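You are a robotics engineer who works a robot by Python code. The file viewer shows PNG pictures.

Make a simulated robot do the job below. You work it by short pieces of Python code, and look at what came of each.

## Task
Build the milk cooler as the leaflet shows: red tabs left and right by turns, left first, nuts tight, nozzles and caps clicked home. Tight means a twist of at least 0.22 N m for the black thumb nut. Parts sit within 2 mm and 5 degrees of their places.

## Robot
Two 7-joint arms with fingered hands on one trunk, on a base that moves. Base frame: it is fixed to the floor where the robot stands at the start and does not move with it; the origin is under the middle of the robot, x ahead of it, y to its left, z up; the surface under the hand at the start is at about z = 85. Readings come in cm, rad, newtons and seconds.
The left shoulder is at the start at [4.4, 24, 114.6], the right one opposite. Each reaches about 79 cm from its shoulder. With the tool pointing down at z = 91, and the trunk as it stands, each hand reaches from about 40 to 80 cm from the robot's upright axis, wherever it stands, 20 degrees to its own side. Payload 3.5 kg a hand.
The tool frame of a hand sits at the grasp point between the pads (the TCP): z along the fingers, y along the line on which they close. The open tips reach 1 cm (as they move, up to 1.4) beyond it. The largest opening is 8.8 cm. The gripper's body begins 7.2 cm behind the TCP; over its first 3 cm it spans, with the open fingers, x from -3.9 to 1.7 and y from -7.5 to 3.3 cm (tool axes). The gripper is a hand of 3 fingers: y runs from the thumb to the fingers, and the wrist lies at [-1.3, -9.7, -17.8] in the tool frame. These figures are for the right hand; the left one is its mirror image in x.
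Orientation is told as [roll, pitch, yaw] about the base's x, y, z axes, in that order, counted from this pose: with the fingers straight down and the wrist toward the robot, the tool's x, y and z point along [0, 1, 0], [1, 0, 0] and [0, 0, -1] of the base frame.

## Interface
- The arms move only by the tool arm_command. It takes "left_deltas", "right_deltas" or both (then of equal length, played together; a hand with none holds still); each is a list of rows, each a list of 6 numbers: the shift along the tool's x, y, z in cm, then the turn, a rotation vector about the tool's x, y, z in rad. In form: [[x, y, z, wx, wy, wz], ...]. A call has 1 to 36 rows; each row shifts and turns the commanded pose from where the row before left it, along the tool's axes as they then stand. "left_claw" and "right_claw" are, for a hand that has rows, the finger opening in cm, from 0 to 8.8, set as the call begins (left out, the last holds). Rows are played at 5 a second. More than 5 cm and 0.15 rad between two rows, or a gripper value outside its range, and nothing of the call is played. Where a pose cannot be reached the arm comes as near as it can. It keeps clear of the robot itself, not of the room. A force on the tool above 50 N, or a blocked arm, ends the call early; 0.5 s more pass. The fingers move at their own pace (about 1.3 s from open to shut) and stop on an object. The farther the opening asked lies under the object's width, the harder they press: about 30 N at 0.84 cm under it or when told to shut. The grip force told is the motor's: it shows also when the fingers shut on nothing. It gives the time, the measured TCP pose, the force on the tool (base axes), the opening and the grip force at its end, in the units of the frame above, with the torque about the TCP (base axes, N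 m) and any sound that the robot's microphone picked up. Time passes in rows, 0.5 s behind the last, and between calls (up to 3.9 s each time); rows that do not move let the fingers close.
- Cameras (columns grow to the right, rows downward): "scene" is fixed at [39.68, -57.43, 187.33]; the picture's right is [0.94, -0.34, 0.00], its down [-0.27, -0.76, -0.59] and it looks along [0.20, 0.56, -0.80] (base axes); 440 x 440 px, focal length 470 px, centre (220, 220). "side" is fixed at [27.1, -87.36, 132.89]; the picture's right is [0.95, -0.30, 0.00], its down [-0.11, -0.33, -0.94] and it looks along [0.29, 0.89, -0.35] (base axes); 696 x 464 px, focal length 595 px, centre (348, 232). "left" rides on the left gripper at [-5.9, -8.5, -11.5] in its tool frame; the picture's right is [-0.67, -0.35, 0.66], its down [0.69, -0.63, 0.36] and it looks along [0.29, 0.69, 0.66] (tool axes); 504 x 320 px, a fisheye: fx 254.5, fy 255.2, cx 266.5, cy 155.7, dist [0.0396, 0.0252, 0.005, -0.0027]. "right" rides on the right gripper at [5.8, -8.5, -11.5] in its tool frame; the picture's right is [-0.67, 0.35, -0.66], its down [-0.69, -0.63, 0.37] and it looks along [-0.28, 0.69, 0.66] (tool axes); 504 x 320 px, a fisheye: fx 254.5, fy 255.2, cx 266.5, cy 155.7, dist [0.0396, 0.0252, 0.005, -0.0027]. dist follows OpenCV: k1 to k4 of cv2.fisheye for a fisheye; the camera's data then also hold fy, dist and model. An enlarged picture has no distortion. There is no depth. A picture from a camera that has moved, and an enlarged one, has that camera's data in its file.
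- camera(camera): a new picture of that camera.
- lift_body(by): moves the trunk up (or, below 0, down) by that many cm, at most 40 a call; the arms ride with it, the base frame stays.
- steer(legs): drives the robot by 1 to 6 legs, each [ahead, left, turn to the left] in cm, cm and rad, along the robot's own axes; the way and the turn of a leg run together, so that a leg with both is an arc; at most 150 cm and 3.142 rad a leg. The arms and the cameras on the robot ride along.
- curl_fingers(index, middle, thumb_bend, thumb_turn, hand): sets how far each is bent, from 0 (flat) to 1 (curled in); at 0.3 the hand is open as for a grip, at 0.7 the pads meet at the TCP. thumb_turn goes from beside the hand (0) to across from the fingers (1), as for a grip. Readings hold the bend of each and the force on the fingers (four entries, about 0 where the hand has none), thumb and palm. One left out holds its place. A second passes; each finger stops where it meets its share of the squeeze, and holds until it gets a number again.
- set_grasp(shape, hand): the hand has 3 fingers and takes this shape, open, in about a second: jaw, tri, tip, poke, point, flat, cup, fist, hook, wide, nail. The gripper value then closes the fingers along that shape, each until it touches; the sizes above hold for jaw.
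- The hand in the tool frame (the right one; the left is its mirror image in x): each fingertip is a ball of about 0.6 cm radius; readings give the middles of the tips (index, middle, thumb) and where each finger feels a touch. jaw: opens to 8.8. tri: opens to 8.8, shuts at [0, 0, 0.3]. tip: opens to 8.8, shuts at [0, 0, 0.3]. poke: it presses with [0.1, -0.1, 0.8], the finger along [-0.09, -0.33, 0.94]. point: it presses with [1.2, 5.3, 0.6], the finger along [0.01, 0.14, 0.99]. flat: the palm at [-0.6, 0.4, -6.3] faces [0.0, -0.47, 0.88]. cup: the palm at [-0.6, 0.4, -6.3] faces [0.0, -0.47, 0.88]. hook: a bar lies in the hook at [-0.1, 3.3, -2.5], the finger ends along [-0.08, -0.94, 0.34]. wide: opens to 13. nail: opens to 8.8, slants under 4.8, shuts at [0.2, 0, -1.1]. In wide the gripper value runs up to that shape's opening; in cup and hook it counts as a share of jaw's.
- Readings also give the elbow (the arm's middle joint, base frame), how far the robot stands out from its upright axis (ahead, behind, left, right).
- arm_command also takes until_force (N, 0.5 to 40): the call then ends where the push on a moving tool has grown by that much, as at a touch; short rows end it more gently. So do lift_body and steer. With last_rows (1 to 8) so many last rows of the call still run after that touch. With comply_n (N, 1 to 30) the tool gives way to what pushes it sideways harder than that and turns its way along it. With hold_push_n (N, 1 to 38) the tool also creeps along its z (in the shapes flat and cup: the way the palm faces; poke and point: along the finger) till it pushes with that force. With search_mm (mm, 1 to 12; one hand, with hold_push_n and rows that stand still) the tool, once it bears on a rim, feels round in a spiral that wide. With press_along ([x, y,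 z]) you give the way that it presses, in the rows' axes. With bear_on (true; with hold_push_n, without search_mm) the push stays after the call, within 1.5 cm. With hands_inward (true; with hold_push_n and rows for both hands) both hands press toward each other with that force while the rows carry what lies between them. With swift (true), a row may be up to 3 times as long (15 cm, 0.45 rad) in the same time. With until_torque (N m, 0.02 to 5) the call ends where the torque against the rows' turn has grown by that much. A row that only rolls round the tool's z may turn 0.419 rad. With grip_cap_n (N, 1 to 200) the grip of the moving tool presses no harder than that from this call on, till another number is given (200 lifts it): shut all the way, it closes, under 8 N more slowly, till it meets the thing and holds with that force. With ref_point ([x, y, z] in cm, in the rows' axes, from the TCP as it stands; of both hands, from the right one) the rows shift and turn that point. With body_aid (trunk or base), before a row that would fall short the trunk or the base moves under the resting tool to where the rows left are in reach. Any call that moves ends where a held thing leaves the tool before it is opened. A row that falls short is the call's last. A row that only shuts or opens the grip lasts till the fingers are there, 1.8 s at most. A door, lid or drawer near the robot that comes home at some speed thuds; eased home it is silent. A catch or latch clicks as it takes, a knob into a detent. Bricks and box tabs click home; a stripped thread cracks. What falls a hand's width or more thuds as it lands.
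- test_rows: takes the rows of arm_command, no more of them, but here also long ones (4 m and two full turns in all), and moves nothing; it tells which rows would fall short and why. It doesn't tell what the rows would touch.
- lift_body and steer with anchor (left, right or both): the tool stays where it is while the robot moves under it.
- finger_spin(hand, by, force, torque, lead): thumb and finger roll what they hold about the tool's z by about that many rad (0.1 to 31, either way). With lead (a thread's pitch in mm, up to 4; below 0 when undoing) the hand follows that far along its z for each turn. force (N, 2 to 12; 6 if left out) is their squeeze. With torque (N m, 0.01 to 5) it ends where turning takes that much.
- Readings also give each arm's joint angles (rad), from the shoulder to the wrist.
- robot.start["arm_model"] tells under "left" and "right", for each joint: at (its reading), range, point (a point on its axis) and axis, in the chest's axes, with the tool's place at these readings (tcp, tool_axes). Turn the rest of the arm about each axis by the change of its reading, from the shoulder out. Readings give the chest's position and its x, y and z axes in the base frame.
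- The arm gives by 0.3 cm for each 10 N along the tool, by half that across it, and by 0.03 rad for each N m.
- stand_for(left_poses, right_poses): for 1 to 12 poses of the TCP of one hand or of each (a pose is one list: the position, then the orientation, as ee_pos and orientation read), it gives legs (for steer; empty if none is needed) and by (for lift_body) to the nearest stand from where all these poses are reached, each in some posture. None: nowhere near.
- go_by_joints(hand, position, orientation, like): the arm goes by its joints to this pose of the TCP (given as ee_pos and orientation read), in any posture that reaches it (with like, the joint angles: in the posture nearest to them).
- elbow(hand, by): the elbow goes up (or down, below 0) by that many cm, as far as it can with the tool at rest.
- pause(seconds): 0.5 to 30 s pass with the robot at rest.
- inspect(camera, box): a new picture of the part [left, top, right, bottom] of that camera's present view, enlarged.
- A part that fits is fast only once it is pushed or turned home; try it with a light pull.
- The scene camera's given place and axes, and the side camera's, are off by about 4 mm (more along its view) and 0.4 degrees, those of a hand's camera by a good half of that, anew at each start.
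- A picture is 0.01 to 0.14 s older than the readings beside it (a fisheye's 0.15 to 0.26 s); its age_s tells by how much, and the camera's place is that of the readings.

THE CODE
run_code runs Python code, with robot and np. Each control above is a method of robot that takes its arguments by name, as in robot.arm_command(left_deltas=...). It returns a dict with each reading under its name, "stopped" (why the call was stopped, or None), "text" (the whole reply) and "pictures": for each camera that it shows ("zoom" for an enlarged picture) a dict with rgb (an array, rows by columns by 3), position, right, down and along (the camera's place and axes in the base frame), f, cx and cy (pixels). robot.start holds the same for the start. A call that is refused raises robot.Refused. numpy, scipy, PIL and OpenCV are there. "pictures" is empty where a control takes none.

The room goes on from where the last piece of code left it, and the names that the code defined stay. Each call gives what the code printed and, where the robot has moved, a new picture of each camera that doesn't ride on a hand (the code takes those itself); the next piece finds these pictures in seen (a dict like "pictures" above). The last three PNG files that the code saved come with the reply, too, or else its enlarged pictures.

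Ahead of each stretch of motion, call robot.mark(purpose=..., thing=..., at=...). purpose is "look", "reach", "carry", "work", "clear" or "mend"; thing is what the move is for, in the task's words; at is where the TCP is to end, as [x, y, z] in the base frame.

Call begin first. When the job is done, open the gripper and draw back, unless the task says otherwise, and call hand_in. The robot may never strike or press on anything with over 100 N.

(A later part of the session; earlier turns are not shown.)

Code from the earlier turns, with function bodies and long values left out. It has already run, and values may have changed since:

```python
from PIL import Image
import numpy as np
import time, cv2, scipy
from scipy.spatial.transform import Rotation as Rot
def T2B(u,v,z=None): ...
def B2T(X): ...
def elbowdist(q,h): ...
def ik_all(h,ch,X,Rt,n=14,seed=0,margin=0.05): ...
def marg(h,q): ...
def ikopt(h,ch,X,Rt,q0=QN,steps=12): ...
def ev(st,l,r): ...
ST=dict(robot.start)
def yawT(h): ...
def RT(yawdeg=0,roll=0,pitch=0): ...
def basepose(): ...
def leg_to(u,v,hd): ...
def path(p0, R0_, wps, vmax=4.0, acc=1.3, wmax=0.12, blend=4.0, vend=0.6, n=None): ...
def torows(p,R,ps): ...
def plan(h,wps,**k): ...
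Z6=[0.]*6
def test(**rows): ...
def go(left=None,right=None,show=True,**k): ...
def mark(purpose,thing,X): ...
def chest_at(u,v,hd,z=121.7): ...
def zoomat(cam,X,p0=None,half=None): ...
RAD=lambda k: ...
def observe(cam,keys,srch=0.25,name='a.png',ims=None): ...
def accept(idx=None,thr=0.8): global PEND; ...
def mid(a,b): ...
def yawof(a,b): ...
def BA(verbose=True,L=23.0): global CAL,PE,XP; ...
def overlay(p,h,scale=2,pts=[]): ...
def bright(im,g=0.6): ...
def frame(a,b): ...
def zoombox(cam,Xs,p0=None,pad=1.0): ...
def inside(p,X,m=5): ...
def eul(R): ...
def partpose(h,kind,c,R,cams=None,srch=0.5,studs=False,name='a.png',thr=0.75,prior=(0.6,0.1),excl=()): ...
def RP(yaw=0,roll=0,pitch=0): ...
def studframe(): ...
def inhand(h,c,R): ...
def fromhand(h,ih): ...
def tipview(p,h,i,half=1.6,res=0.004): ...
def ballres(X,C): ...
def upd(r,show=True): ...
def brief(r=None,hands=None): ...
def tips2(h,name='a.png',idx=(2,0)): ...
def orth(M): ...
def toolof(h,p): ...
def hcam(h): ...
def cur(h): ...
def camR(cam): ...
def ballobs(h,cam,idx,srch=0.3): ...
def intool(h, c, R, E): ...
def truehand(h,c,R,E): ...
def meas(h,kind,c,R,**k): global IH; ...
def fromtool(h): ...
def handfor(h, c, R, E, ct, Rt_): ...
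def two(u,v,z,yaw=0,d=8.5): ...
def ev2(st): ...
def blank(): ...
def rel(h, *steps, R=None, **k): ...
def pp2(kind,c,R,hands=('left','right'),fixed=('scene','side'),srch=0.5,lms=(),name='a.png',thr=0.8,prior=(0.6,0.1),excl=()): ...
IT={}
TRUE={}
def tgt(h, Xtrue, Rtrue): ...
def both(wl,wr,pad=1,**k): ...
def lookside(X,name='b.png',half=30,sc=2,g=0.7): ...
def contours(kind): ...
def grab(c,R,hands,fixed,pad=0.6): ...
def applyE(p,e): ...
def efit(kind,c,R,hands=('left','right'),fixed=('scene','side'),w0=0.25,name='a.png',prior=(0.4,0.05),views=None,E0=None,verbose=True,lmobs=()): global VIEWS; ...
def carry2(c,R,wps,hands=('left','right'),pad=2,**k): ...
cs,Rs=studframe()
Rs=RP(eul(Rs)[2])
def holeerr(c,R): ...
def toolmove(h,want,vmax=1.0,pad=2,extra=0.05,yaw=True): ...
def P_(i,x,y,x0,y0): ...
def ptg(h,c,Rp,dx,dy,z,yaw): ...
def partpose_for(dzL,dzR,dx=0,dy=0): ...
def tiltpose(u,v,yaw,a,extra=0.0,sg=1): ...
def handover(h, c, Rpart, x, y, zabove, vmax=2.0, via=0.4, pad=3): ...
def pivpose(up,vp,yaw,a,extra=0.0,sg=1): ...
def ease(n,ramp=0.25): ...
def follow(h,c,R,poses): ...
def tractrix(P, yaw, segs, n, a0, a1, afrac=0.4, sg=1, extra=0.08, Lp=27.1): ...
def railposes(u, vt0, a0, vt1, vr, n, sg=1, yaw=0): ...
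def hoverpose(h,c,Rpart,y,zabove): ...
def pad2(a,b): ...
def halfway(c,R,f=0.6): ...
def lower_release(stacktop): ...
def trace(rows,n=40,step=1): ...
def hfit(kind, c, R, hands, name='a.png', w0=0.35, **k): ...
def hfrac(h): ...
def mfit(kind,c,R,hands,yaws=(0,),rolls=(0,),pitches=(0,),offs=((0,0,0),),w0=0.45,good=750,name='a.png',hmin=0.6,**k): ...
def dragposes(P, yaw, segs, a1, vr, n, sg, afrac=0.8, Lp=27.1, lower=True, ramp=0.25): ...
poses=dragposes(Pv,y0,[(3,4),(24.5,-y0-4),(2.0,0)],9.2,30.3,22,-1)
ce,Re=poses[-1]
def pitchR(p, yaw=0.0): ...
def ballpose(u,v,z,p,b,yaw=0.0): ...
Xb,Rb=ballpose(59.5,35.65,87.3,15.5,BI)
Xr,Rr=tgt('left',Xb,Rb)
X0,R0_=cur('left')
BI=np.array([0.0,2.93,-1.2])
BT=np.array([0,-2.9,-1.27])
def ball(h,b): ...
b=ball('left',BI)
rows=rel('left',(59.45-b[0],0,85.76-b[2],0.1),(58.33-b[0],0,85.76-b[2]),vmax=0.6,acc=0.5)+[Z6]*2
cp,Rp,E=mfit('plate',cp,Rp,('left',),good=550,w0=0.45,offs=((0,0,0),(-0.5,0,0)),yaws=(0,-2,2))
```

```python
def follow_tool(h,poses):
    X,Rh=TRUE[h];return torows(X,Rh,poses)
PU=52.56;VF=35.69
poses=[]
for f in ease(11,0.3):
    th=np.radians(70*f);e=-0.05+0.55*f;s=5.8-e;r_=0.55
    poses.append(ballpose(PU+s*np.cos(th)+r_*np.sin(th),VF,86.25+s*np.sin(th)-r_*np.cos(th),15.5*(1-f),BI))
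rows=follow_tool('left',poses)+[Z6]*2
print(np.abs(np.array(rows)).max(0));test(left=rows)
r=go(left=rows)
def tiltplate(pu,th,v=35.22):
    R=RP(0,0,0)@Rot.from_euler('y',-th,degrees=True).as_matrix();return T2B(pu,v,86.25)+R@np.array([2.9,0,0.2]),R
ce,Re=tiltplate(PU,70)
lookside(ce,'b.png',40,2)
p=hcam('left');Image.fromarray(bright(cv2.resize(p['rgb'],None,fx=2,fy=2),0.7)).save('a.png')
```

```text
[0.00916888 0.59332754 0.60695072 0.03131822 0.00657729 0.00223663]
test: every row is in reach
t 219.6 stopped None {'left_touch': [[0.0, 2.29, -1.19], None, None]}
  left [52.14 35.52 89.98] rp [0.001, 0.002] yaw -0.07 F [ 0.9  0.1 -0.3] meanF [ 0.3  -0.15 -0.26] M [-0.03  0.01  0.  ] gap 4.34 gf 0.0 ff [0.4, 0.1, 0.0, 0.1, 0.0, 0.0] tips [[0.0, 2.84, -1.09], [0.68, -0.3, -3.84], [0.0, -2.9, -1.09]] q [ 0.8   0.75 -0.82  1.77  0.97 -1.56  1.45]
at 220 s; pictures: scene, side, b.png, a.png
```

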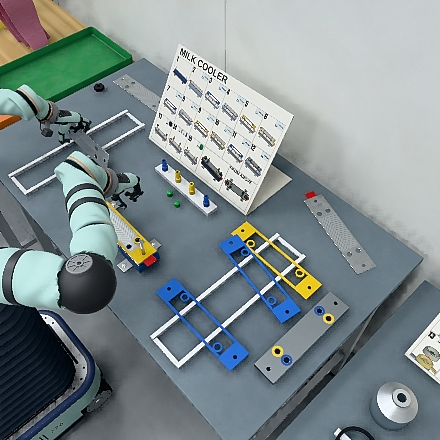

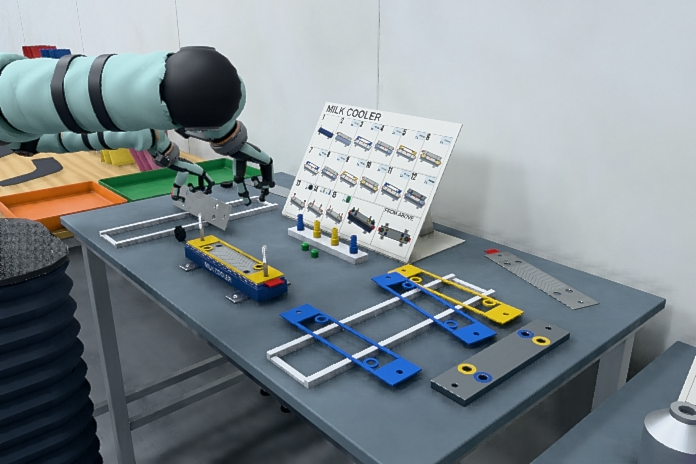

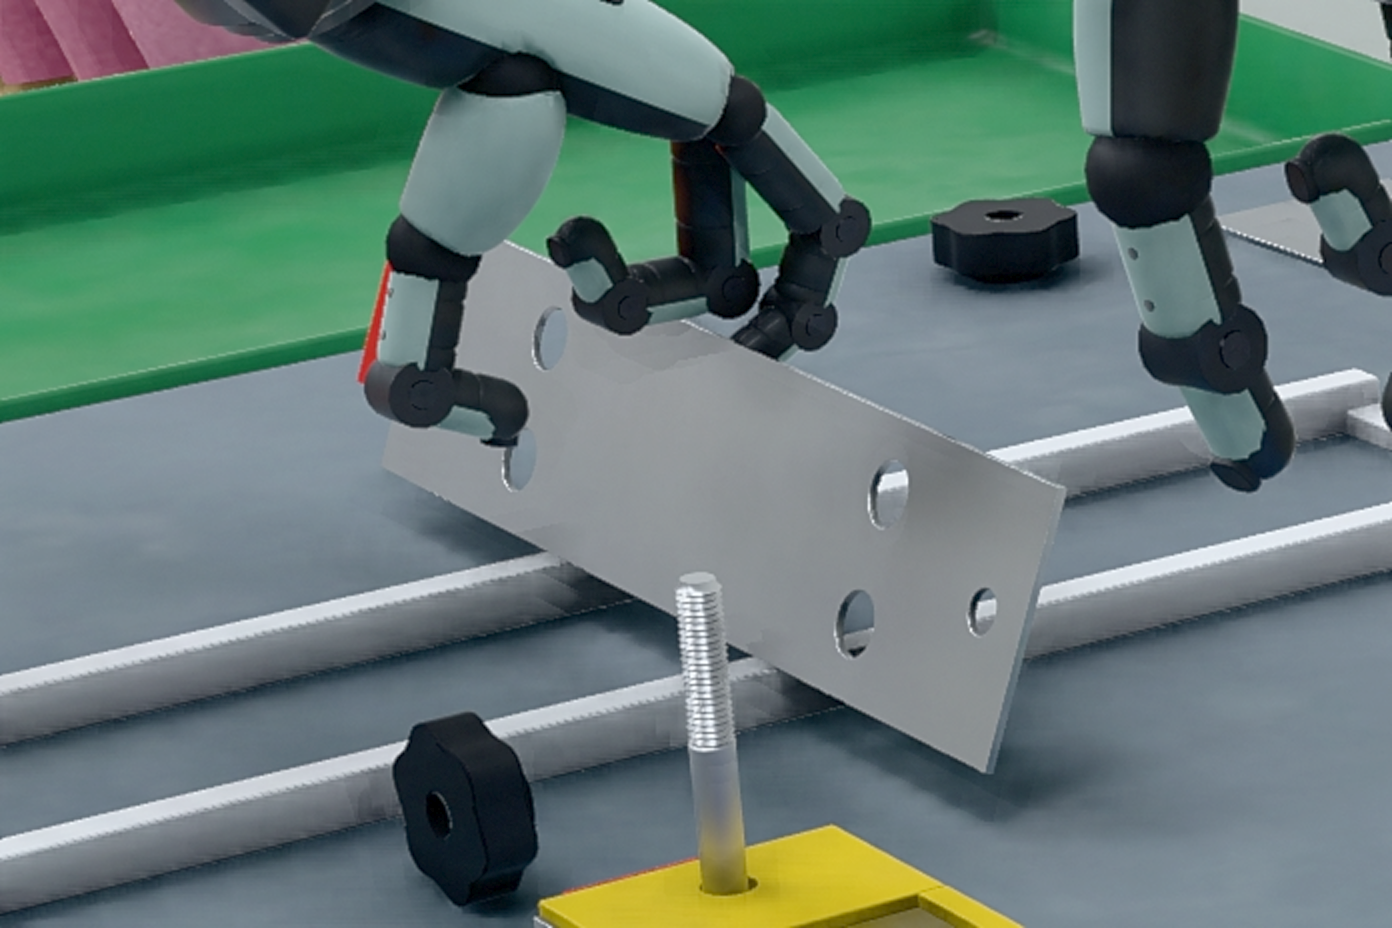

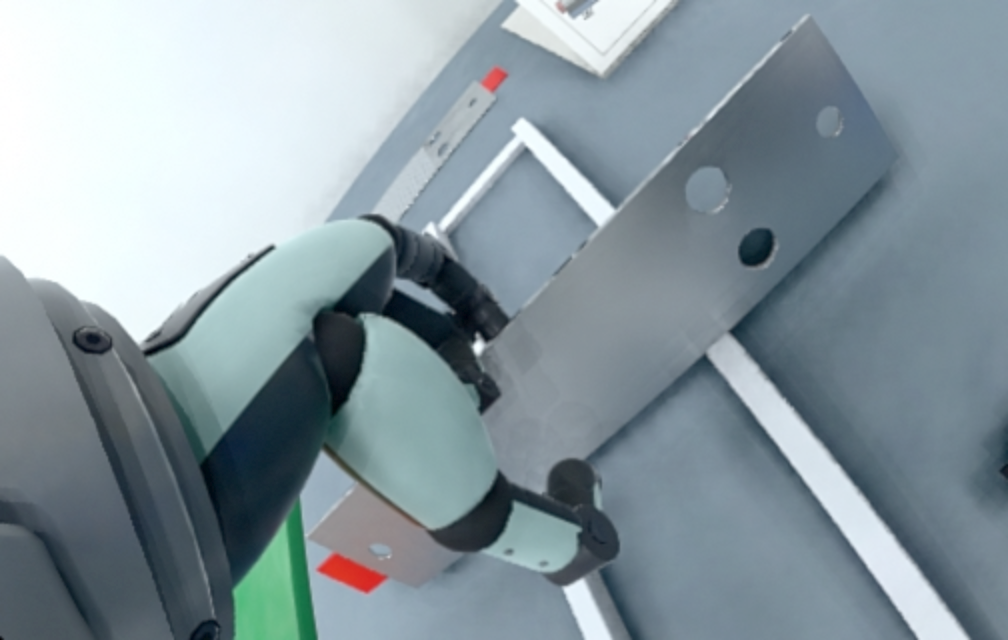

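```python
cp,Rp,E=mfit('plate',ce,Re,('left',),good=500,w0=0.45,offs=((0,0,0),(0,0,0.3),(0,0,-0.3)),pitches=(0,-4,4))
def rep():
    print('ball i',ball('left',BI).round(2),'t',ball('left',BT).round(2),'top edge',B2T(cp+Rp@np.array([2.9,0.4,-0.1])).round(2),'pivot',B2T(cp+Rp@np.array([-2.9,0.4,-0.2])).round(2),'theta',np.degrees(np.arctan2(Rp[2,0],B2T(Rp[:,0])[0])).round(1),'axis',B2T(Rp[:,1]).round(3))
rep()
```

```text
part [53.112 35.201 89.039] rpy [  0.1  -69.26  -0.14] {'le+1': '89/270', 'le-1': '204/271', 'sc+1': '51/270', 'sc-1': '166/289', 'si+1': '84/233', 'si-1': '139/253'} sd [0.004 0.023 0.012] [0.06 0.1  0.03]
   left in tool [-0.486  1.094  0.919] tilt [  0.09 -69.45  -0.  ] true-read [-0.11  0.17 -0.02] E [ 0.    0.01 -0.07]
ball i [54.96 35.68 91.15] t [49.13 35.7  91.24] top edge [54.23 35.6  91.72] pivot [52.27 35.6  86.26] theta 69.3 axis [0.001 1.    0.001]
at 220 s; pictures: a.png
```

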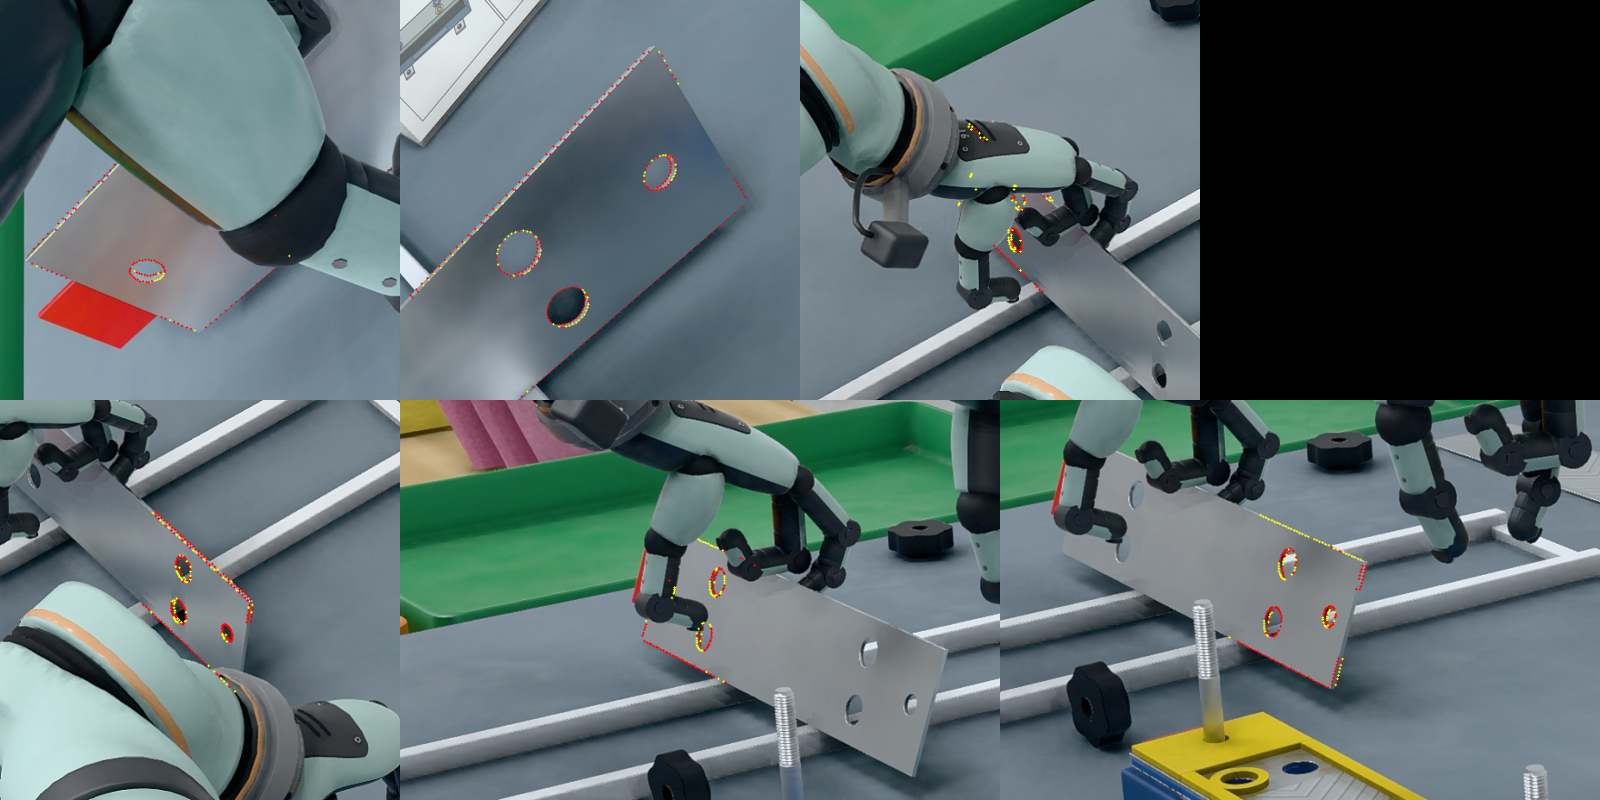

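```python
r=go(left=rel('left',(-0.35,0,0.17),vmax=0.5),show=False)
r=go(left=rel('left',(-0.2,0,0.03),vmax=0.1)[:0]+[[0,0,0,0,0,0],[0,-0.1,0,0,0,0],[0,-0.15,0,0,0,0],Z6,Z6],left_claw=0.8,grip_cap_n=10)
ce,Re=tiltplate(52.27,99)
cp,Rp,E=mfit('plate',ce,Re,('left',),good=500,w0=0.45,pitches=(0,-5,5,10))
BI=np.array(ST['left_fingertips'][0])-[0,0,0.15];BT=np.array(ST['left_fingertips'][2])-[0,0,0.15];rep()
```

```text
t 222.6 stopped None {}
  left [51.39 35.57 90.22] rp [0.001, 0.002] yaw -0.07 F [-0.7 -0.6  0. ] meanF [-0.29 -0.37 -0.28] M [-0.02 -0.   -0.01] gap 0.8 gf 0.2 ff [0.0, 0.0, 0.0, 0.1, 0.2, 0.0] tips [[-0.2, 1.01, -1.01], [0.72, -0.45, -3.99], [-0.16, -1.14, -1.08]] q [ 0.79  0.76 -0.81  1.8   0.97 -1.58  1.47]
part [51.365 35.218 89.063] rpy [ 179.9   -75.98 -179.94] {'le+1': '135/257', 'le-1': '235/267', 'sc+1': '23/230', 'sc-1': '141/250', 'si+1': '97/263', 'si-1': '169/284'} sd [0.006 0.025 0.012] [0.05 0.07 0.03]
   left in tool [-0.472  0.033  1.043] tilt [ 179.88  -75.68 -179.76] true-read [-0.05  0.12 -0.11] E [-0.03 -0.18 -0.03]
ball i [52.35 35.49 91.26] t [50.2  35.53 91.34] top edge [50.76 35.62 91.9 ] pivot [52.26 35.62 86.3 ] theta 104.0 axis [0.001 1.    0.   ]
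at 223 s; pictures: scene, side, a.png
```

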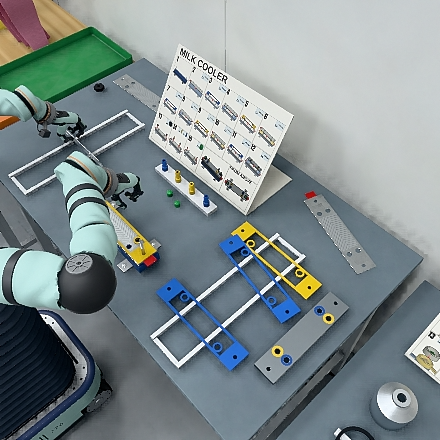

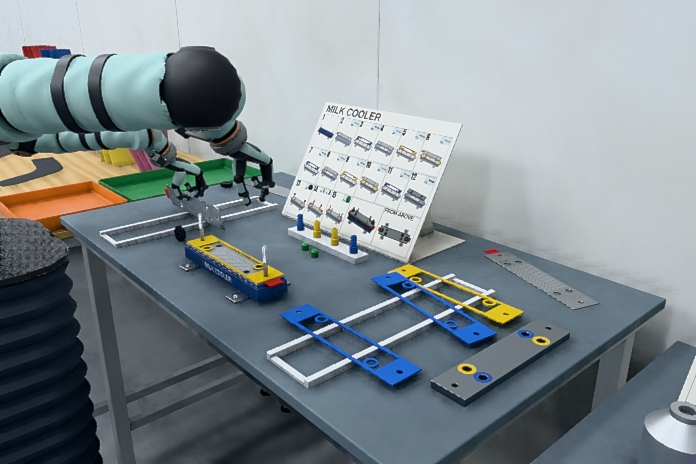

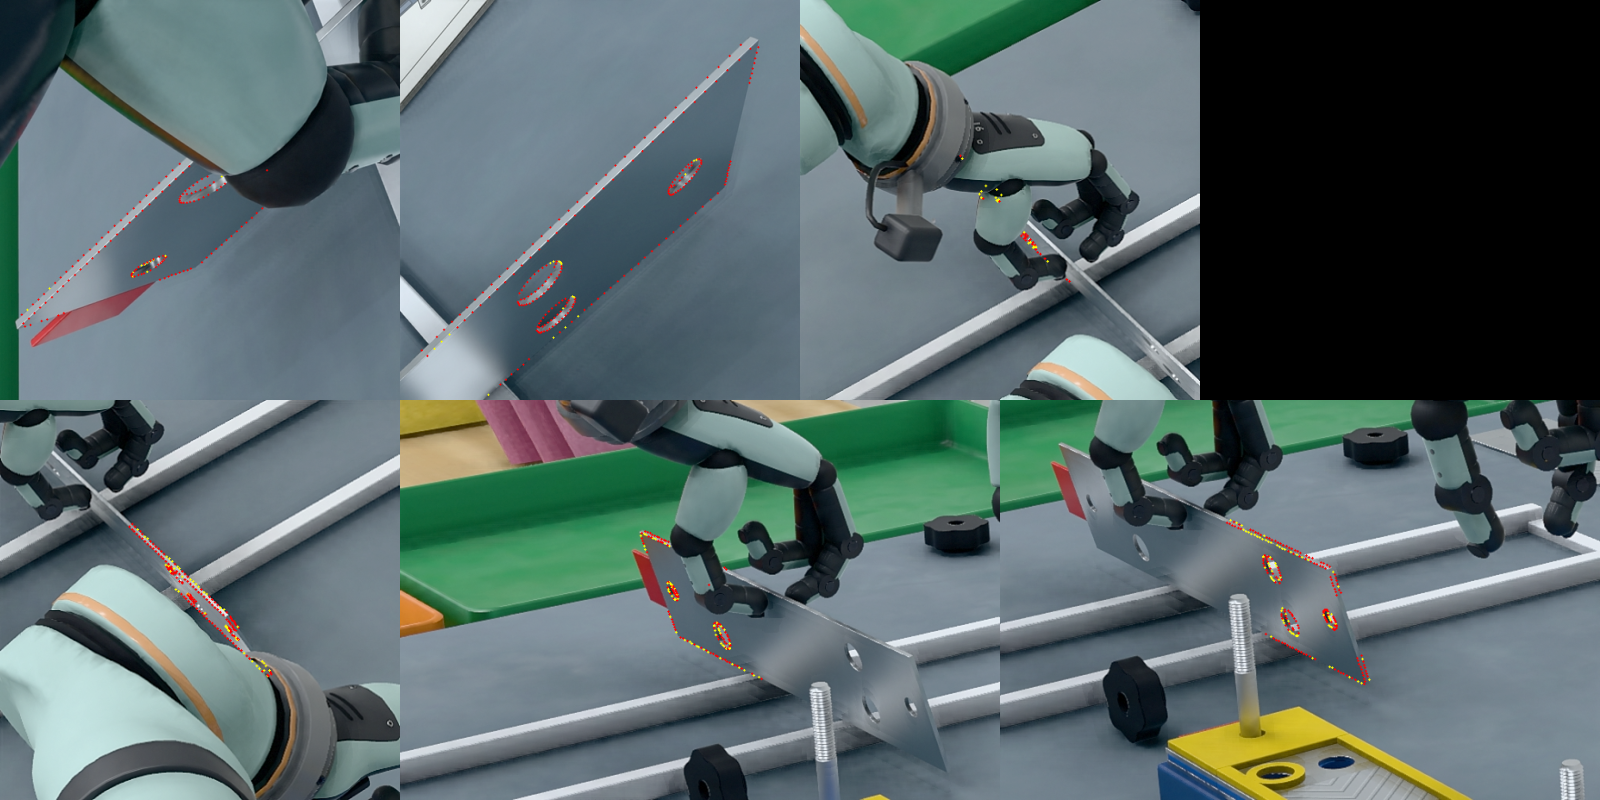

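```python
r=go(left=[[0,0.1,0.28,0,0,0]],show=False)
r=go(left=[[0,0.8,0.2,0,0,0],[0,0.35,0.1,0,0,0],Z6,Z6],left_claw=4.4)
ce,Re=tiltplate(52.27,110)
cp,Rp,E=mfit('plate',ce,Re,('left',),good=500,w0=0.45,pitches=(0,-5,5,-10))
BI=np.array(ST['left_fingertips'][0])-[0,0,0.15];BT=np.array(ST['left_fingertips'][2])-[0,0,0.15];rep()
```

```text
t 224.2 stopped None {'left_touch': [None, None, [-0.05, -2.45, -1.37]]}
  left [52.68 35.65 89.67] rp [0.001, 0.0] yaw -0.12 F [-1.2 -0.2 -0.6] meanF [-0.   -0.34 -0.46] M [0.04 0.02 0.01] gap 4.56 gf 0.1 ff [0.0, 0.0, 0.0, 0.0, 0.4, 0.0] tips [[-0.01, 2.78, -1.04], [0.73, -0.32, -3.85], [-0.02, -3.02, -1.11]] q [ 0.8   0.74 -0.82  1.74  0.95 -1.54  1.43]
part [50.947 35.175 88.947] rpy [-180.    -67.66  179.95] {'le+1': '160/230', 'le-1': '205/233', 'sc+1': '29/230', 'sc-1': '89/250', 'si+1': '125/256', 'si-1': '164/280'} sd [0.008 0.027 0.011] [0.06 0.07 0.04]
   left in tool [-0.515 -1.653  0.628] tilt [-179.9   -67.69 -179.96] true-read [-0.07  0.03 -0.09] E [ 0.   -0.01  0.14]
ball i [55.38 35.66 90.77] t [49.58 35.67 90.83] top edge [49.94 35.58 91.67] pivot [52.23 35.57 86.34] theta 112.3 axis [ 0.001  1.    -0.   ]
at 224 s; pictures: scene, side, a.png
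```

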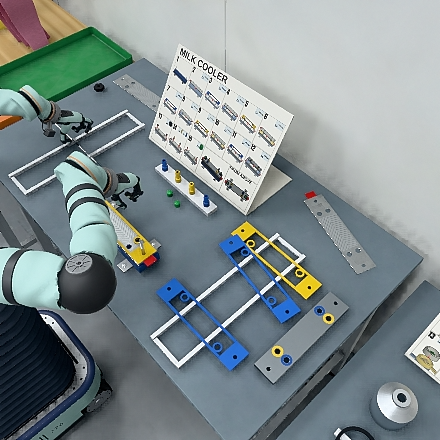

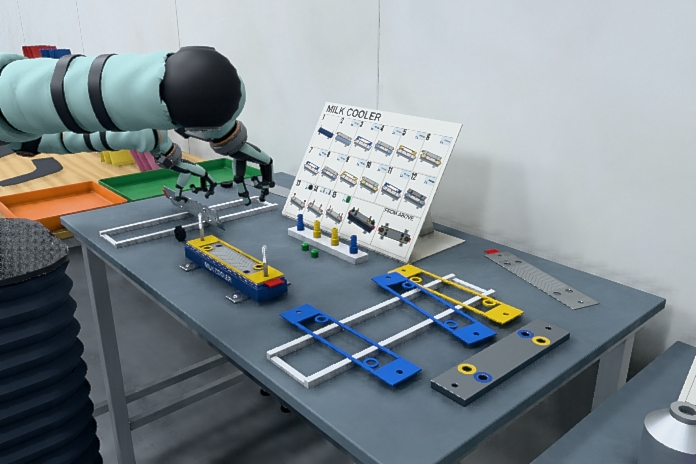

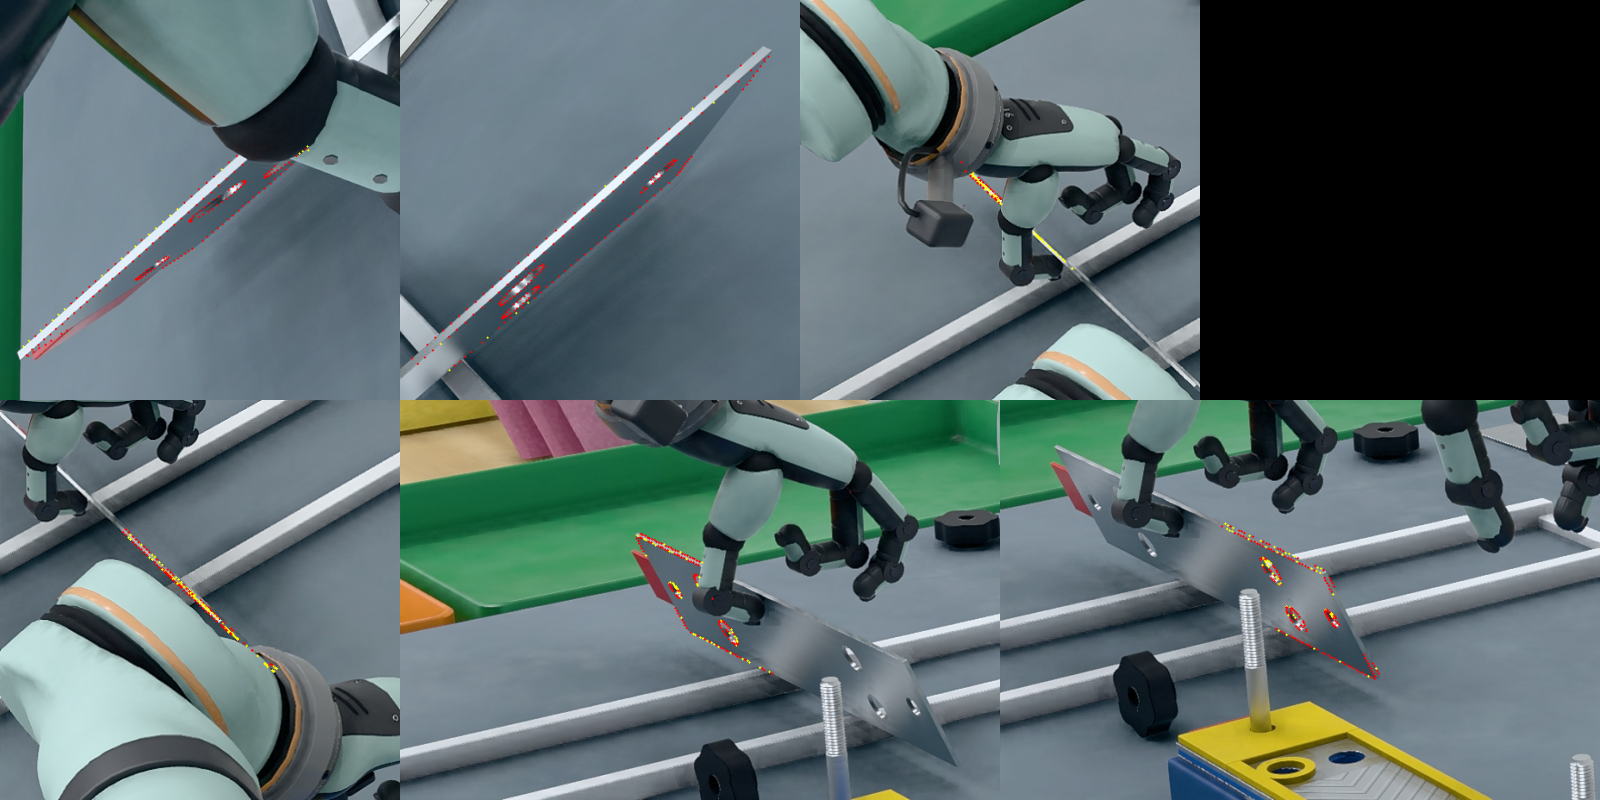

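```python
BT=np.array([-0.02,-3.02,-1.26]);poses=[]
for f in ease(11,0.3):
    th=np.radians(67.7-(67.7-9.5)*f);e=0.63-0.5*f;s=5.8-e;r_=0.55+0.05*f
    g=np.clip((f-0.45)/0.55,0,1);pu=52.05+3.0*g*g*(3-2*g)
    poses.append(ballpose(pu-s*np.cos(th)-r_*np.sin(th),35.67,86.25+s*np.sin(th)-r_*np.cos(th),-15*f,BT))
rows=follow_tool('left',poses)+[Z6]
print(np.abs(np.array(rows)).max(0));test(left=rows)
r=go(left=rows,until_force=6)
if not r['stopped']:
    r=go(left=[Z6]*3,left_claw=5.9)
cp,Rp,E=mfit('plate',T2B(51.9,35.2,86.45),RP(0,0,0),('left',),good=550,w0=0.45,offs=((0,0,0),(-0.7,0,0),(0.6,0,0),(-1.4,0,0),(-2.1,0,0)),yaws=(0,-2,2))
```

```text
[0.00556978 0.58547373 0.61413995 0.03030796 0.00062867 0.00321125]
test: every row is in reach
t 227.2 stopped None {'left_touch': [None, None, [-0.07, -2.7, -1.7]]}
  left [52.87 35.58 86.12] rp [-0.002, -0.265] yaw -0.01 F [-0.4  0.5 -0.6] meanF None M [-0.01 -0.02  0.02] gap 4.42 gf 0.0 ff [0.0, 0.0, 0.0, 0.0, 1.1, 0.0] tips [[-0.01, 2.78, -1.04], [0.73, -0.32, -3.85], [-0.09, -2.78, -1.22]] q [ 0.64  0.72 -0.87  1.78  0.44 -1.29  1.52]
t 228.5 stopped None {'left_touch': [None, None, [0.35, -3.81, 0.46]]}
  left [52.73 35.43 86.34] rp [-0.002, -0.262] yaw -0.07 F [ 0.  -0.2  2.9] meanF [ 0.29 -0.73  1.98] M [-0.03  0.09  0.01] gap 5.94 gf 0.0 ff [0.1, 0.0, 0.0, 0.1, 2.4, 0.1] tips [[-0.06, 3.52, -0.51], [0.73, -0.32, -3.85], [0.04, -3.83, -0.41]] q [ 0.65  0.72 -0.87  1.78  0.45 -1.29  1.52]
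part [52.324 35.223 86.448] rpy [0.03 0.08 4.01] {'le+1': '170/231', 'le-1': '253/272', 'sc+1': '19/271', 'sc-1': '97/291', 'si+1': '93/260', 'si-1': '164/284'} sd [0.008 0.019 0.01 ] [0.05 0.07 0.05]
   left in tool [-0.333 -0.401 -0.264] tilt [ 1.3  15.05  4.3 ] true-read [ 0.05  0.12 -0.04] E [0.17 0.01 0.08]
at 228 s; pictures: scene, side, a.png
```

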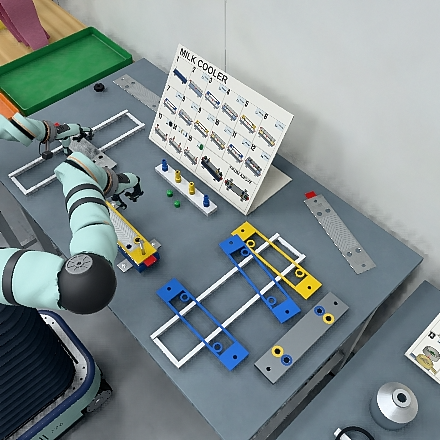

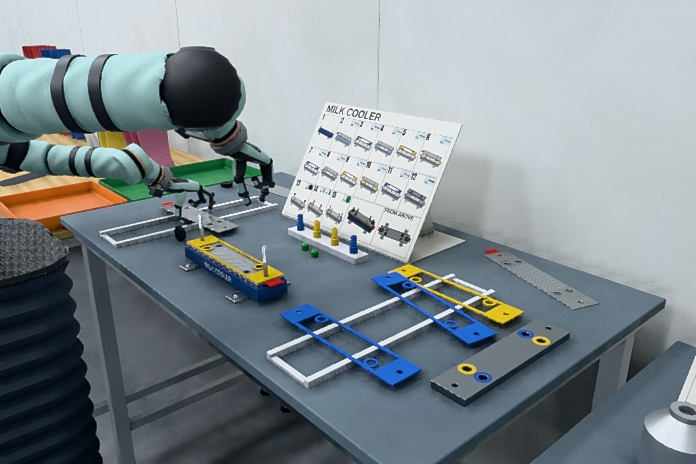

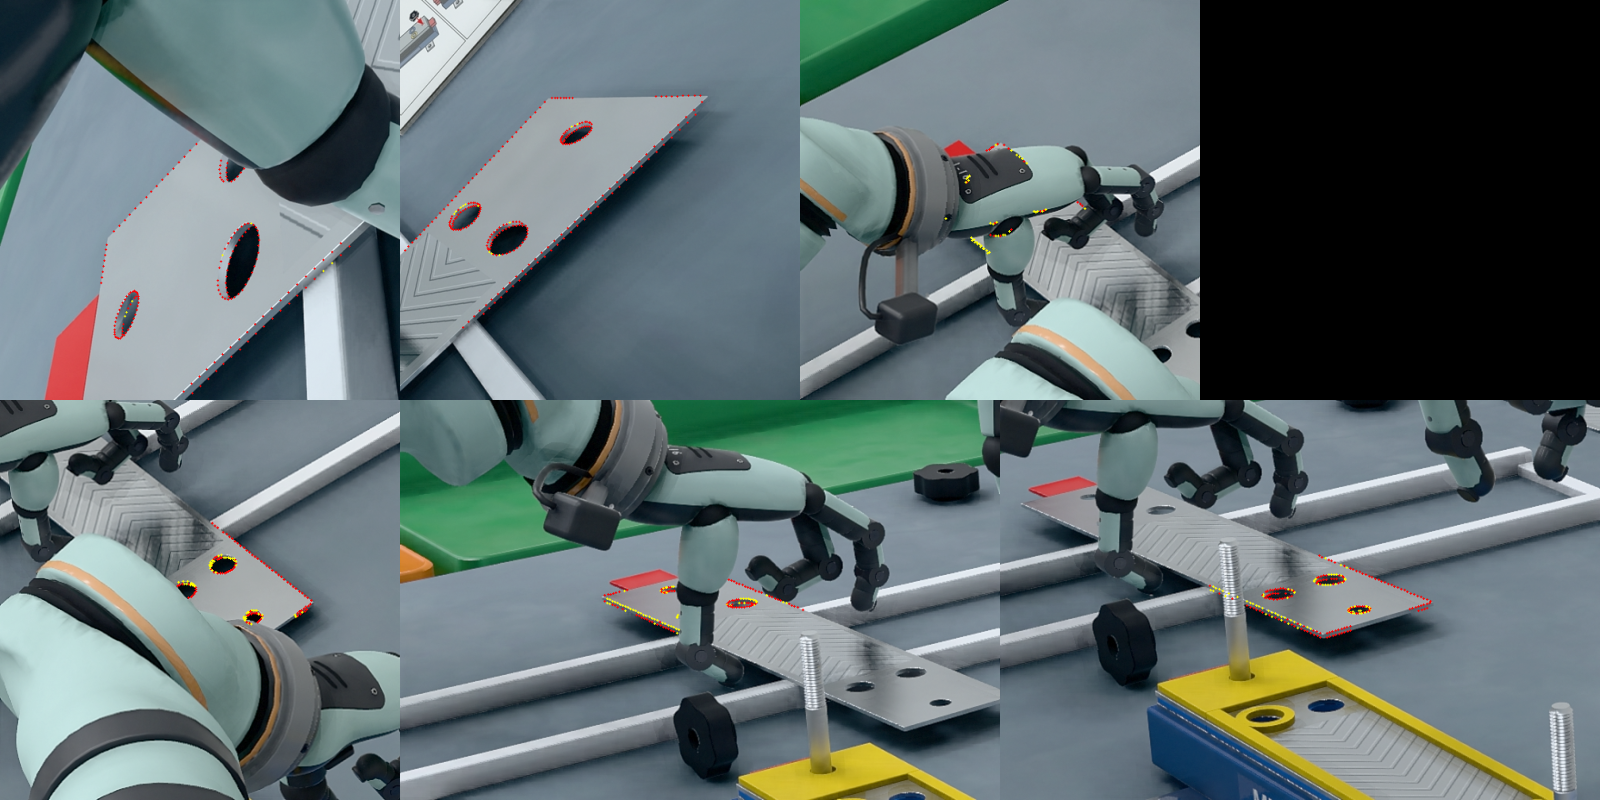

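```python
ACT=['left','right']
upd(robot.set_grasp(shape='nail',hand='right'),False)
XL,RL=hoverpose('left',cp,Rp,8.5,0.9);XR,RR=hoverpose('right',cp,Rp,-8.5,0.9)
mark('reach','plate',XR-[0,0,2.1])
Xl,_=cur('left')
wl=[(Xl+T2B(-0.6,0,0.15),None,0.3),(Xl+T2B(-0.6,0.3,2.8),None,1.2),(XL+T2B(0,-2,1.2),RL,1.5),(XL,RL)]
wr=[(T2B(51,6,100),RT(1),4.0),(XR+T2B(-0.2,-3,6),RR,4.0),(XR,RR)]
rows=both(wl,wr,pad=2,vmax=3.0);print(len(rows['left']));test(**rows);trace(rows)
```

```text
17
test: every row is in reach
left [[52.5, 35.5, 86.3], [52.2, 35.5, 86.6], [52.2, 35.6, 87.3], [52.2, 35.7, 88.1], [52.1, 36.3, 89.0], [52.0, 37.4, 88.9], [52.0, 38.5, 88.8], [51.9, 39.5, 88.7], [51.8, 40.5, 88.7], [51.8, 41.4, 88.5], [51.7, 42.2, 88.2], [51.7, 42.8, 87.9], [51.7, 43.2, 87.6], [51.7, 43.5, 87.5], [51.7, 43.7, 87.4], [51.7, 43.7, 87.4], [51.7, 43.7, 87.4]]
right [[45.3, -2.3, 101.1], [46.5, -0.6, 100.9], [48.1, 1.8, 100.6], [49.6, 4.1, 100.2], [50.7, 6.7, 99.6], [51.3, 9.4, 98.7], [51.6, 12.0, 97.7], [51.8, 14.7, 96.7], [52.1, 17.4, 95.7], [52.4, 20.0, 94.7], [52.6, 22.5, 93.4], [52.8, 24.6, 91.4], [52.9, 25.7, 89.3], [52.9, 26.4, 88.0], [52.9, 26.7, 87.3], [52.9, 26.7, 87.3], [52.9, 26.7, 87.3]]
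at 229 s; pictures: scene, side
```

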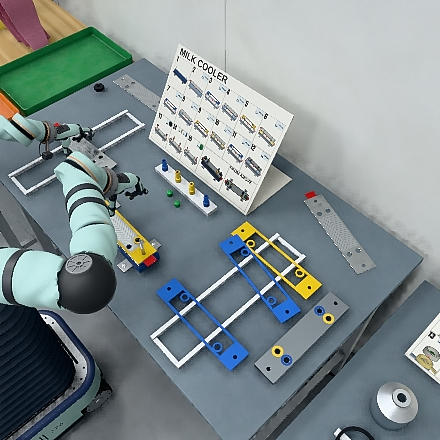

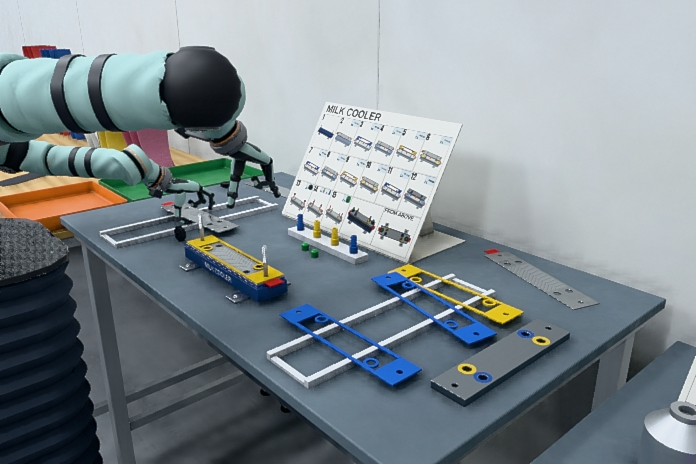

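```python
r=go(**rows,right_claw=5.95,grip_cap_n=7)
cp,Rp,E=mfit('plate',cp,Rp,('left','right'),good=800,w0=0.35)
def cradle(cp,Rp,yl=8.5,yr=8.5):
    rl=toolmove('left',[-yl,0.0,-1.12],vmax=1.2,pad=1,extra=0);rr=toolmove('right',[yr,0.0,-1.08],vmax=1.2,pad=1,extra=0)
    r=go(**pad2(rl,rr),until_force=4,show=False)
    if r['stopped']: brief();return False
    dn=[[0,0,0.1,0,0,0],[0,0,0.12,0,0,0],Z6]
    r=go(left=dn,right=dn,left_claw=4.0,right_claw=4.0,grip_cap_n=7)
    ok=all(r.get(h+'_touch') and r[h+'_touch'][0] and r[h+'_touch'][2] and r[h+'_touch'][0][2]<-1.0 and r[h+'_touch'][2][2]<-1.0 for h in('left','right'))
    if not ok: return False
    mark('carry','plate',cs+T2B(0,-yr,0)-[0,0,5])
    up=[Z6,[0,0,-0.3,0,0,0],[0,0,-0.6,0,0,0],[0,0,-0.45,0,0,0],[0,0,-0.15,0,0,0],Z6,Z6]
    go(left=up,right=up,left_claw=2.9,right_claw=2.9,grip_cap_n=10)
    return True
```

```text
t 233.8 stopped None {}
  left [51.59 43.84 87.25] rp [0.004, -0.001] yaw 4.00 F [-0.3 -0.1  0.1] meanF [-0.08  0.31 -0.02] M [ 0.02 -0.01 -0.02] gap 5.88 gf 0.0 ff [0.0, 0.0, 0.0, 0.1, 0.1, 0.0] tips [[-0.06, 3.52, -0.51], [0.73, -0.32, -3.85], [-0.04, -3.65, -0.51]] q [ 0.68  0.9  -0.78  1.76  0.92 -1.38  1.37]
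  right [53.12 26.69 87.25] rp [0.002, 0.003] yaw 3.72 F [ 0.8  0.6 -0.1] meanF [-0.09 -0.25 -0.1 ] M [-0.02 -0.02 -0.03] gap 5.9 gf 0.0 ff [0.0, 0.0, 0.1, 0.0, 0.0, 0.0] tips [[-0.06, 3.62, -0.39], [-0.7, -0.26, -3.97], [0.1, -3.67, -0.53]] q [ 1.36  0.19 -1.46  1.17  1.06 -1.34  1.82]
part [52.317 35.214 86.447] rpy [-0.01  0.05  4.09] {'le+1': '185/271', 'le-1': '142/162', 'ri+1': '204/239', 'ri-1': '159/274', 'sc+1': '2/271', 'sc-1': '113/291', 'si+1': '143/260', 'si-1': '177/284'} sd [0.008 0.019 0.009] [0.04 0.07 0.04]
   left in tool [-8.712  0.093  0.745] tilt [-0.2   0.21  0.05] true-read [ 0.02  0.06 -0.03] E [0.03 0.04 0.01]
   right in tool [ 8.503 -0.068  0.84 ] tilt [-0.04 -0.03  0.34] true-read [-0.18  0.04  0.03] E [-0.2   0.12  0.03]
at 234 s; pictures: scene, side, a.png
```

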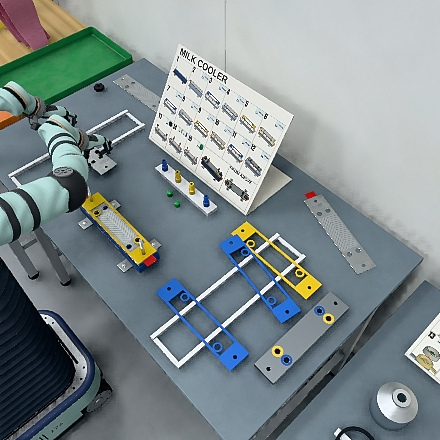

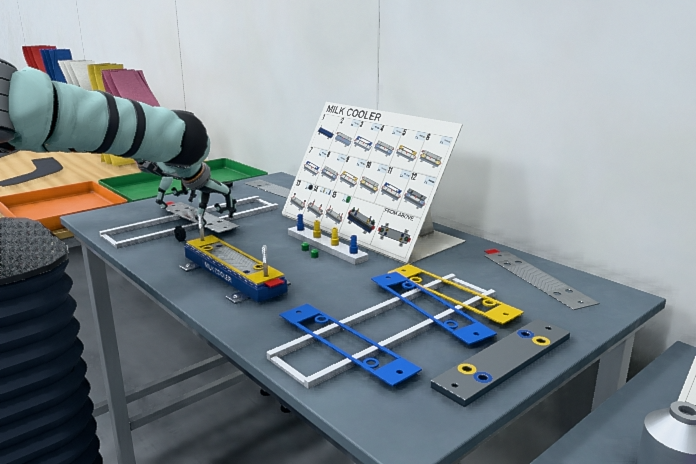

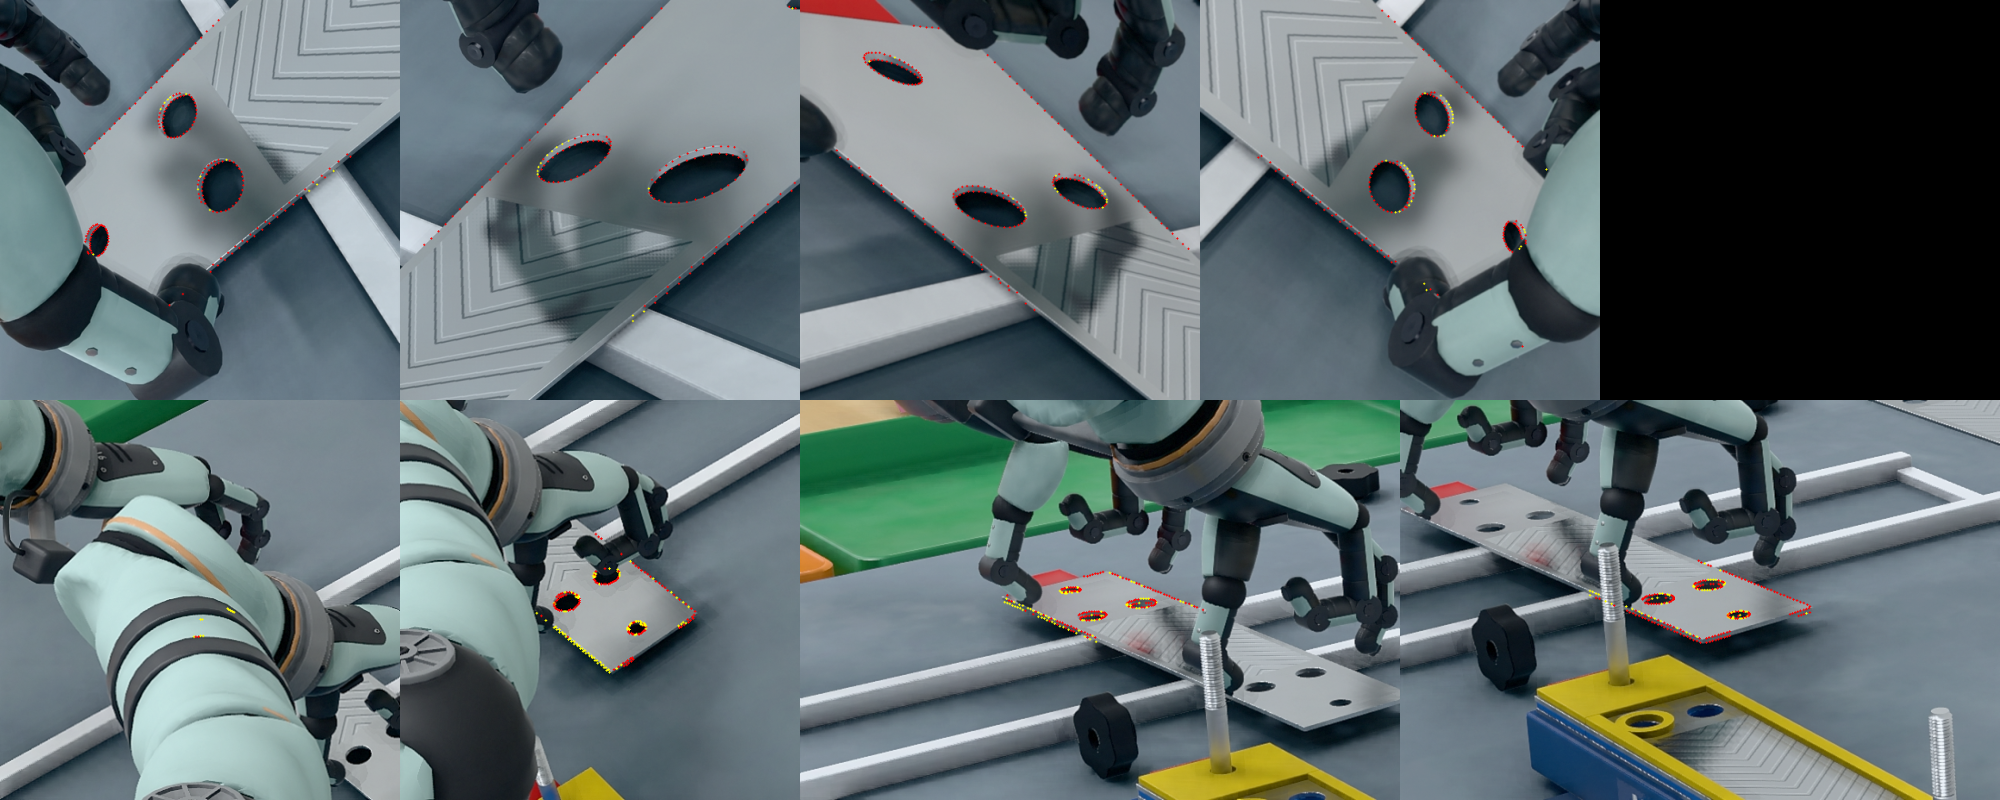

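```python
ok=cradle(cp,Rp,8.65,8.5)
if ok:
    cp,Rp,E=mfit('plate',cp+Rp@np.array([-0.2,0,2.3]),Rp@Rot.from_euler('y',3.6,degrees=True).as_matrix(),('left','right'),good=700,w0=0.35,pitches=(0,-3,3))
    if INL>600 and abs(IT['left'][0][2]+2.2)<0.3 and abs(IT['right'][0][2]+2.1)<0.3:
        hov=cs+[0,0,0.9]
        rows,(ce,Re)=carry2(cp,Rp,[(T2B(50.5,29,98.6),Rs,5.0),(cs+T2B(0.3,1.5,0)+[0,0,3.9],Rs,2.2),(hov,Rs)],vmax=2.6,acc=0.6,pad=3)
        test(**rows)
        r=go(**rows)
        cp,Rp,E=mfit('plate',ce,Re,('left','right'),good=700,w0=0.35,pitches=(0,-3,3))
        holeerr(cp,Rp)
```

```text
t 236.0 stopped None {'left_touch': [[0.02, 3.16, -1.63], None, [-0.04, -2.48, -1.02]], 'right_touch': [[-0.01, 3.27, -1.7], None, [-0.02, -2.48, -1.1]]}
  left [51.73 43.72 85.24] rp [0.004, -0.001] yaw 4.00 F [ 0.2 -0.3 -0.6] meanF None M [0.   0.05 0.  ] gap 5.51 gf 6.5 ff [1.3, 0.1, 0.0, 0.0, 1.3, 0.1] tips [[0.01, 2.75, -0.68], [0.71, -0.37, -4.3], [0.02, -3.03, -0.59]] q [ 0.66  0.87 -0.79  1.71  0.86 -1.33  1.36]
  right [53.18 26.74 84.9 ] rp [-0.001, 0.002] yaw 4.17 F [ 0.5  0.7 -1. ] meanF None M [ 0.03  0.02 -0.03] gap 5.43 gf 6.8 ff [1.1, 0.4, 0.1, 0.0, 1.3, 0.0] tips [[-0.05, 2.73, -0.8], [-0.77, -0.24, -4.26], [0.07, -2.87, -0.73]] q [ 1.33  0.16 -1.47  1.1   1.02 -1.28  1.79]
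t 237.9 stopped None {'left_touch': [[-0.1, 2.73, -1.75], [0.88, 2.07, -1.91], [0.09, -3.0, -2.02]], 'right_touch': [[0.03, 2.72, -1.64], [-0.92, 2.25, -1.89], [0.02, -3.01, -1.98]]}
  left [51.82 43.89 86.73] rp [0.006, -0.001] yaw 4.00 F [-0.4  0.7 -0.9] meanF [-0.25  0.46 -1.5 ] M [0.1  0.01 0.03] gap 2.64 gf 1.6 ff [7.6, 6.6, 0.0, 0.0, 1.8, 0.1] tips [[-0.12, 1.97, -0.98], [0.73, -0.34, -4.74], [-0.08, -1.9, -1.28]] q [ 0.67  0.89 -0.78  1.74  0.9  -1.37  1.36]
  right [53.11 26.72 86.65] rp [-0.002, 0.002] yaw 4.17 F [ 0.1 -1.  -0.7] meanF [ 0.37 -0.55 -1.45] M [-0.07 -0.04 -0.02] gap 2.5 gf 1.1 ff [5.6, 5.1, 0.0, 0.1, 1.8, 0.0] tips [[0.11, 1.87, -0.99], [-0.74, -0.29, -4.55], [0.14, -1.84, -1.08]] q [ 1.35  0.18 -1.46  1.15  1.04 -1.33  1.8 ]
part [52.143 35.218 88.784] rpy [0.49 3.42 4.71] {'le+1': '147/272', 'le-1': '120/144', 'ri+1': '115/165', 'ri-1': '122/274', 'sc+1': '20/270', 'sc-1': '101/289', 'si+1': '97/259', 'si-1': '104/282'} sd [0.008 0.019 0.01 ] [0.05 0.07 0.04]
   left in tool [-8.619 -0.105 -2.209] tilt [0.25 3.48 0.84] true-read [-0.15 -0.05 -0.12] E [-0.01  0.03 -0.11]
   right in tool [ 8.529 -0.199 -2.18 ] tilt [0.59 3.25 0.59] true-read [-0.16  0.   -0.03] E [-0.04  0.23  0.15]
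test: every row is in reach
t 242.6 stopped None {'left_touch': [[-0.05, 2.69, -1.67], [1.13, 2.51, -1.9], [-0.01, -3.1, -2.0]], 'right_touch': [[0.09, 2.72, -1.72], [-1.03, 2.51, -1.91], [-0.18, -3.03, -2.09]]}
  left [42.7  10.48 93.81] rp [-0.004, -0.059] yaw -0.35 F [ 0.3 -1.6 -1.7] meanF [-0.17 -1.33 -1.26] M [ 0.08 -0.01 -0.03] gap 2.67 gf 0.9 ff [4.8, 4.3, 0.0, 0.0, 1.8, 0.0] tips [[-0.12, 1.97, -0.98], [0.72, -0.34, -4.2], [-0.09, -1.94, -1.19]] q [ 1.03  0.15 -1.07  1.71  0.99 -2.17  2.12]
  right [42.39 -6.78 93.46] rp [-0.005, -0.059] yaw -0.64 F [-0.2  2.1 -0.6] meanF [ 0.2   1.79 -1.26] M [-0.08  0.02  0.04] gap 2.51 gf 0.7 ff [5.3, 4.0, 0.0, 0.0, 1.9, 0.1] tips [[0.11, 1.87, -0.99], [-0.79, -0.29, -4.09], [0.14, -1.84, -1.08]] q [ 1.12  1.38 -1.44  2.27  0.86 -1.25  1.89]
part [42.136  1.902 95.679] rpy [ 0.54  0.28 -0.77] {'le+1': '125/270', 'le-1': '107/133', 'ri+1': '100/165', 'ri-1': '122/273', 'sc+1': '101/269', 'sc-1': '78/288', 'si+1': '112/263', 'si-1': '126/286'} sd [0.006 0.013 0.009] [0.04 0.08 0.04]
   left in tool [-8.621 -0.339 -2.089] tilt [ 0.87  3.65 -0.3 ] true-read [-0.03  0.02 -0.25] E [-0.01  0.08  0.05]
   right in tool [ 8.576 -0.114 -2.202] tilt [ 0.85  3.69 -0.09] true-read [-0.12  0.09  0.07] E [0.03 0.23 0.06]
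hole - stud {'SL': array([ 0.227, -0.194,  1.015]), 'SR': array([-0.038, -0.198,  0.798])}
at 243 s; pictures: scene, side, a.png
```

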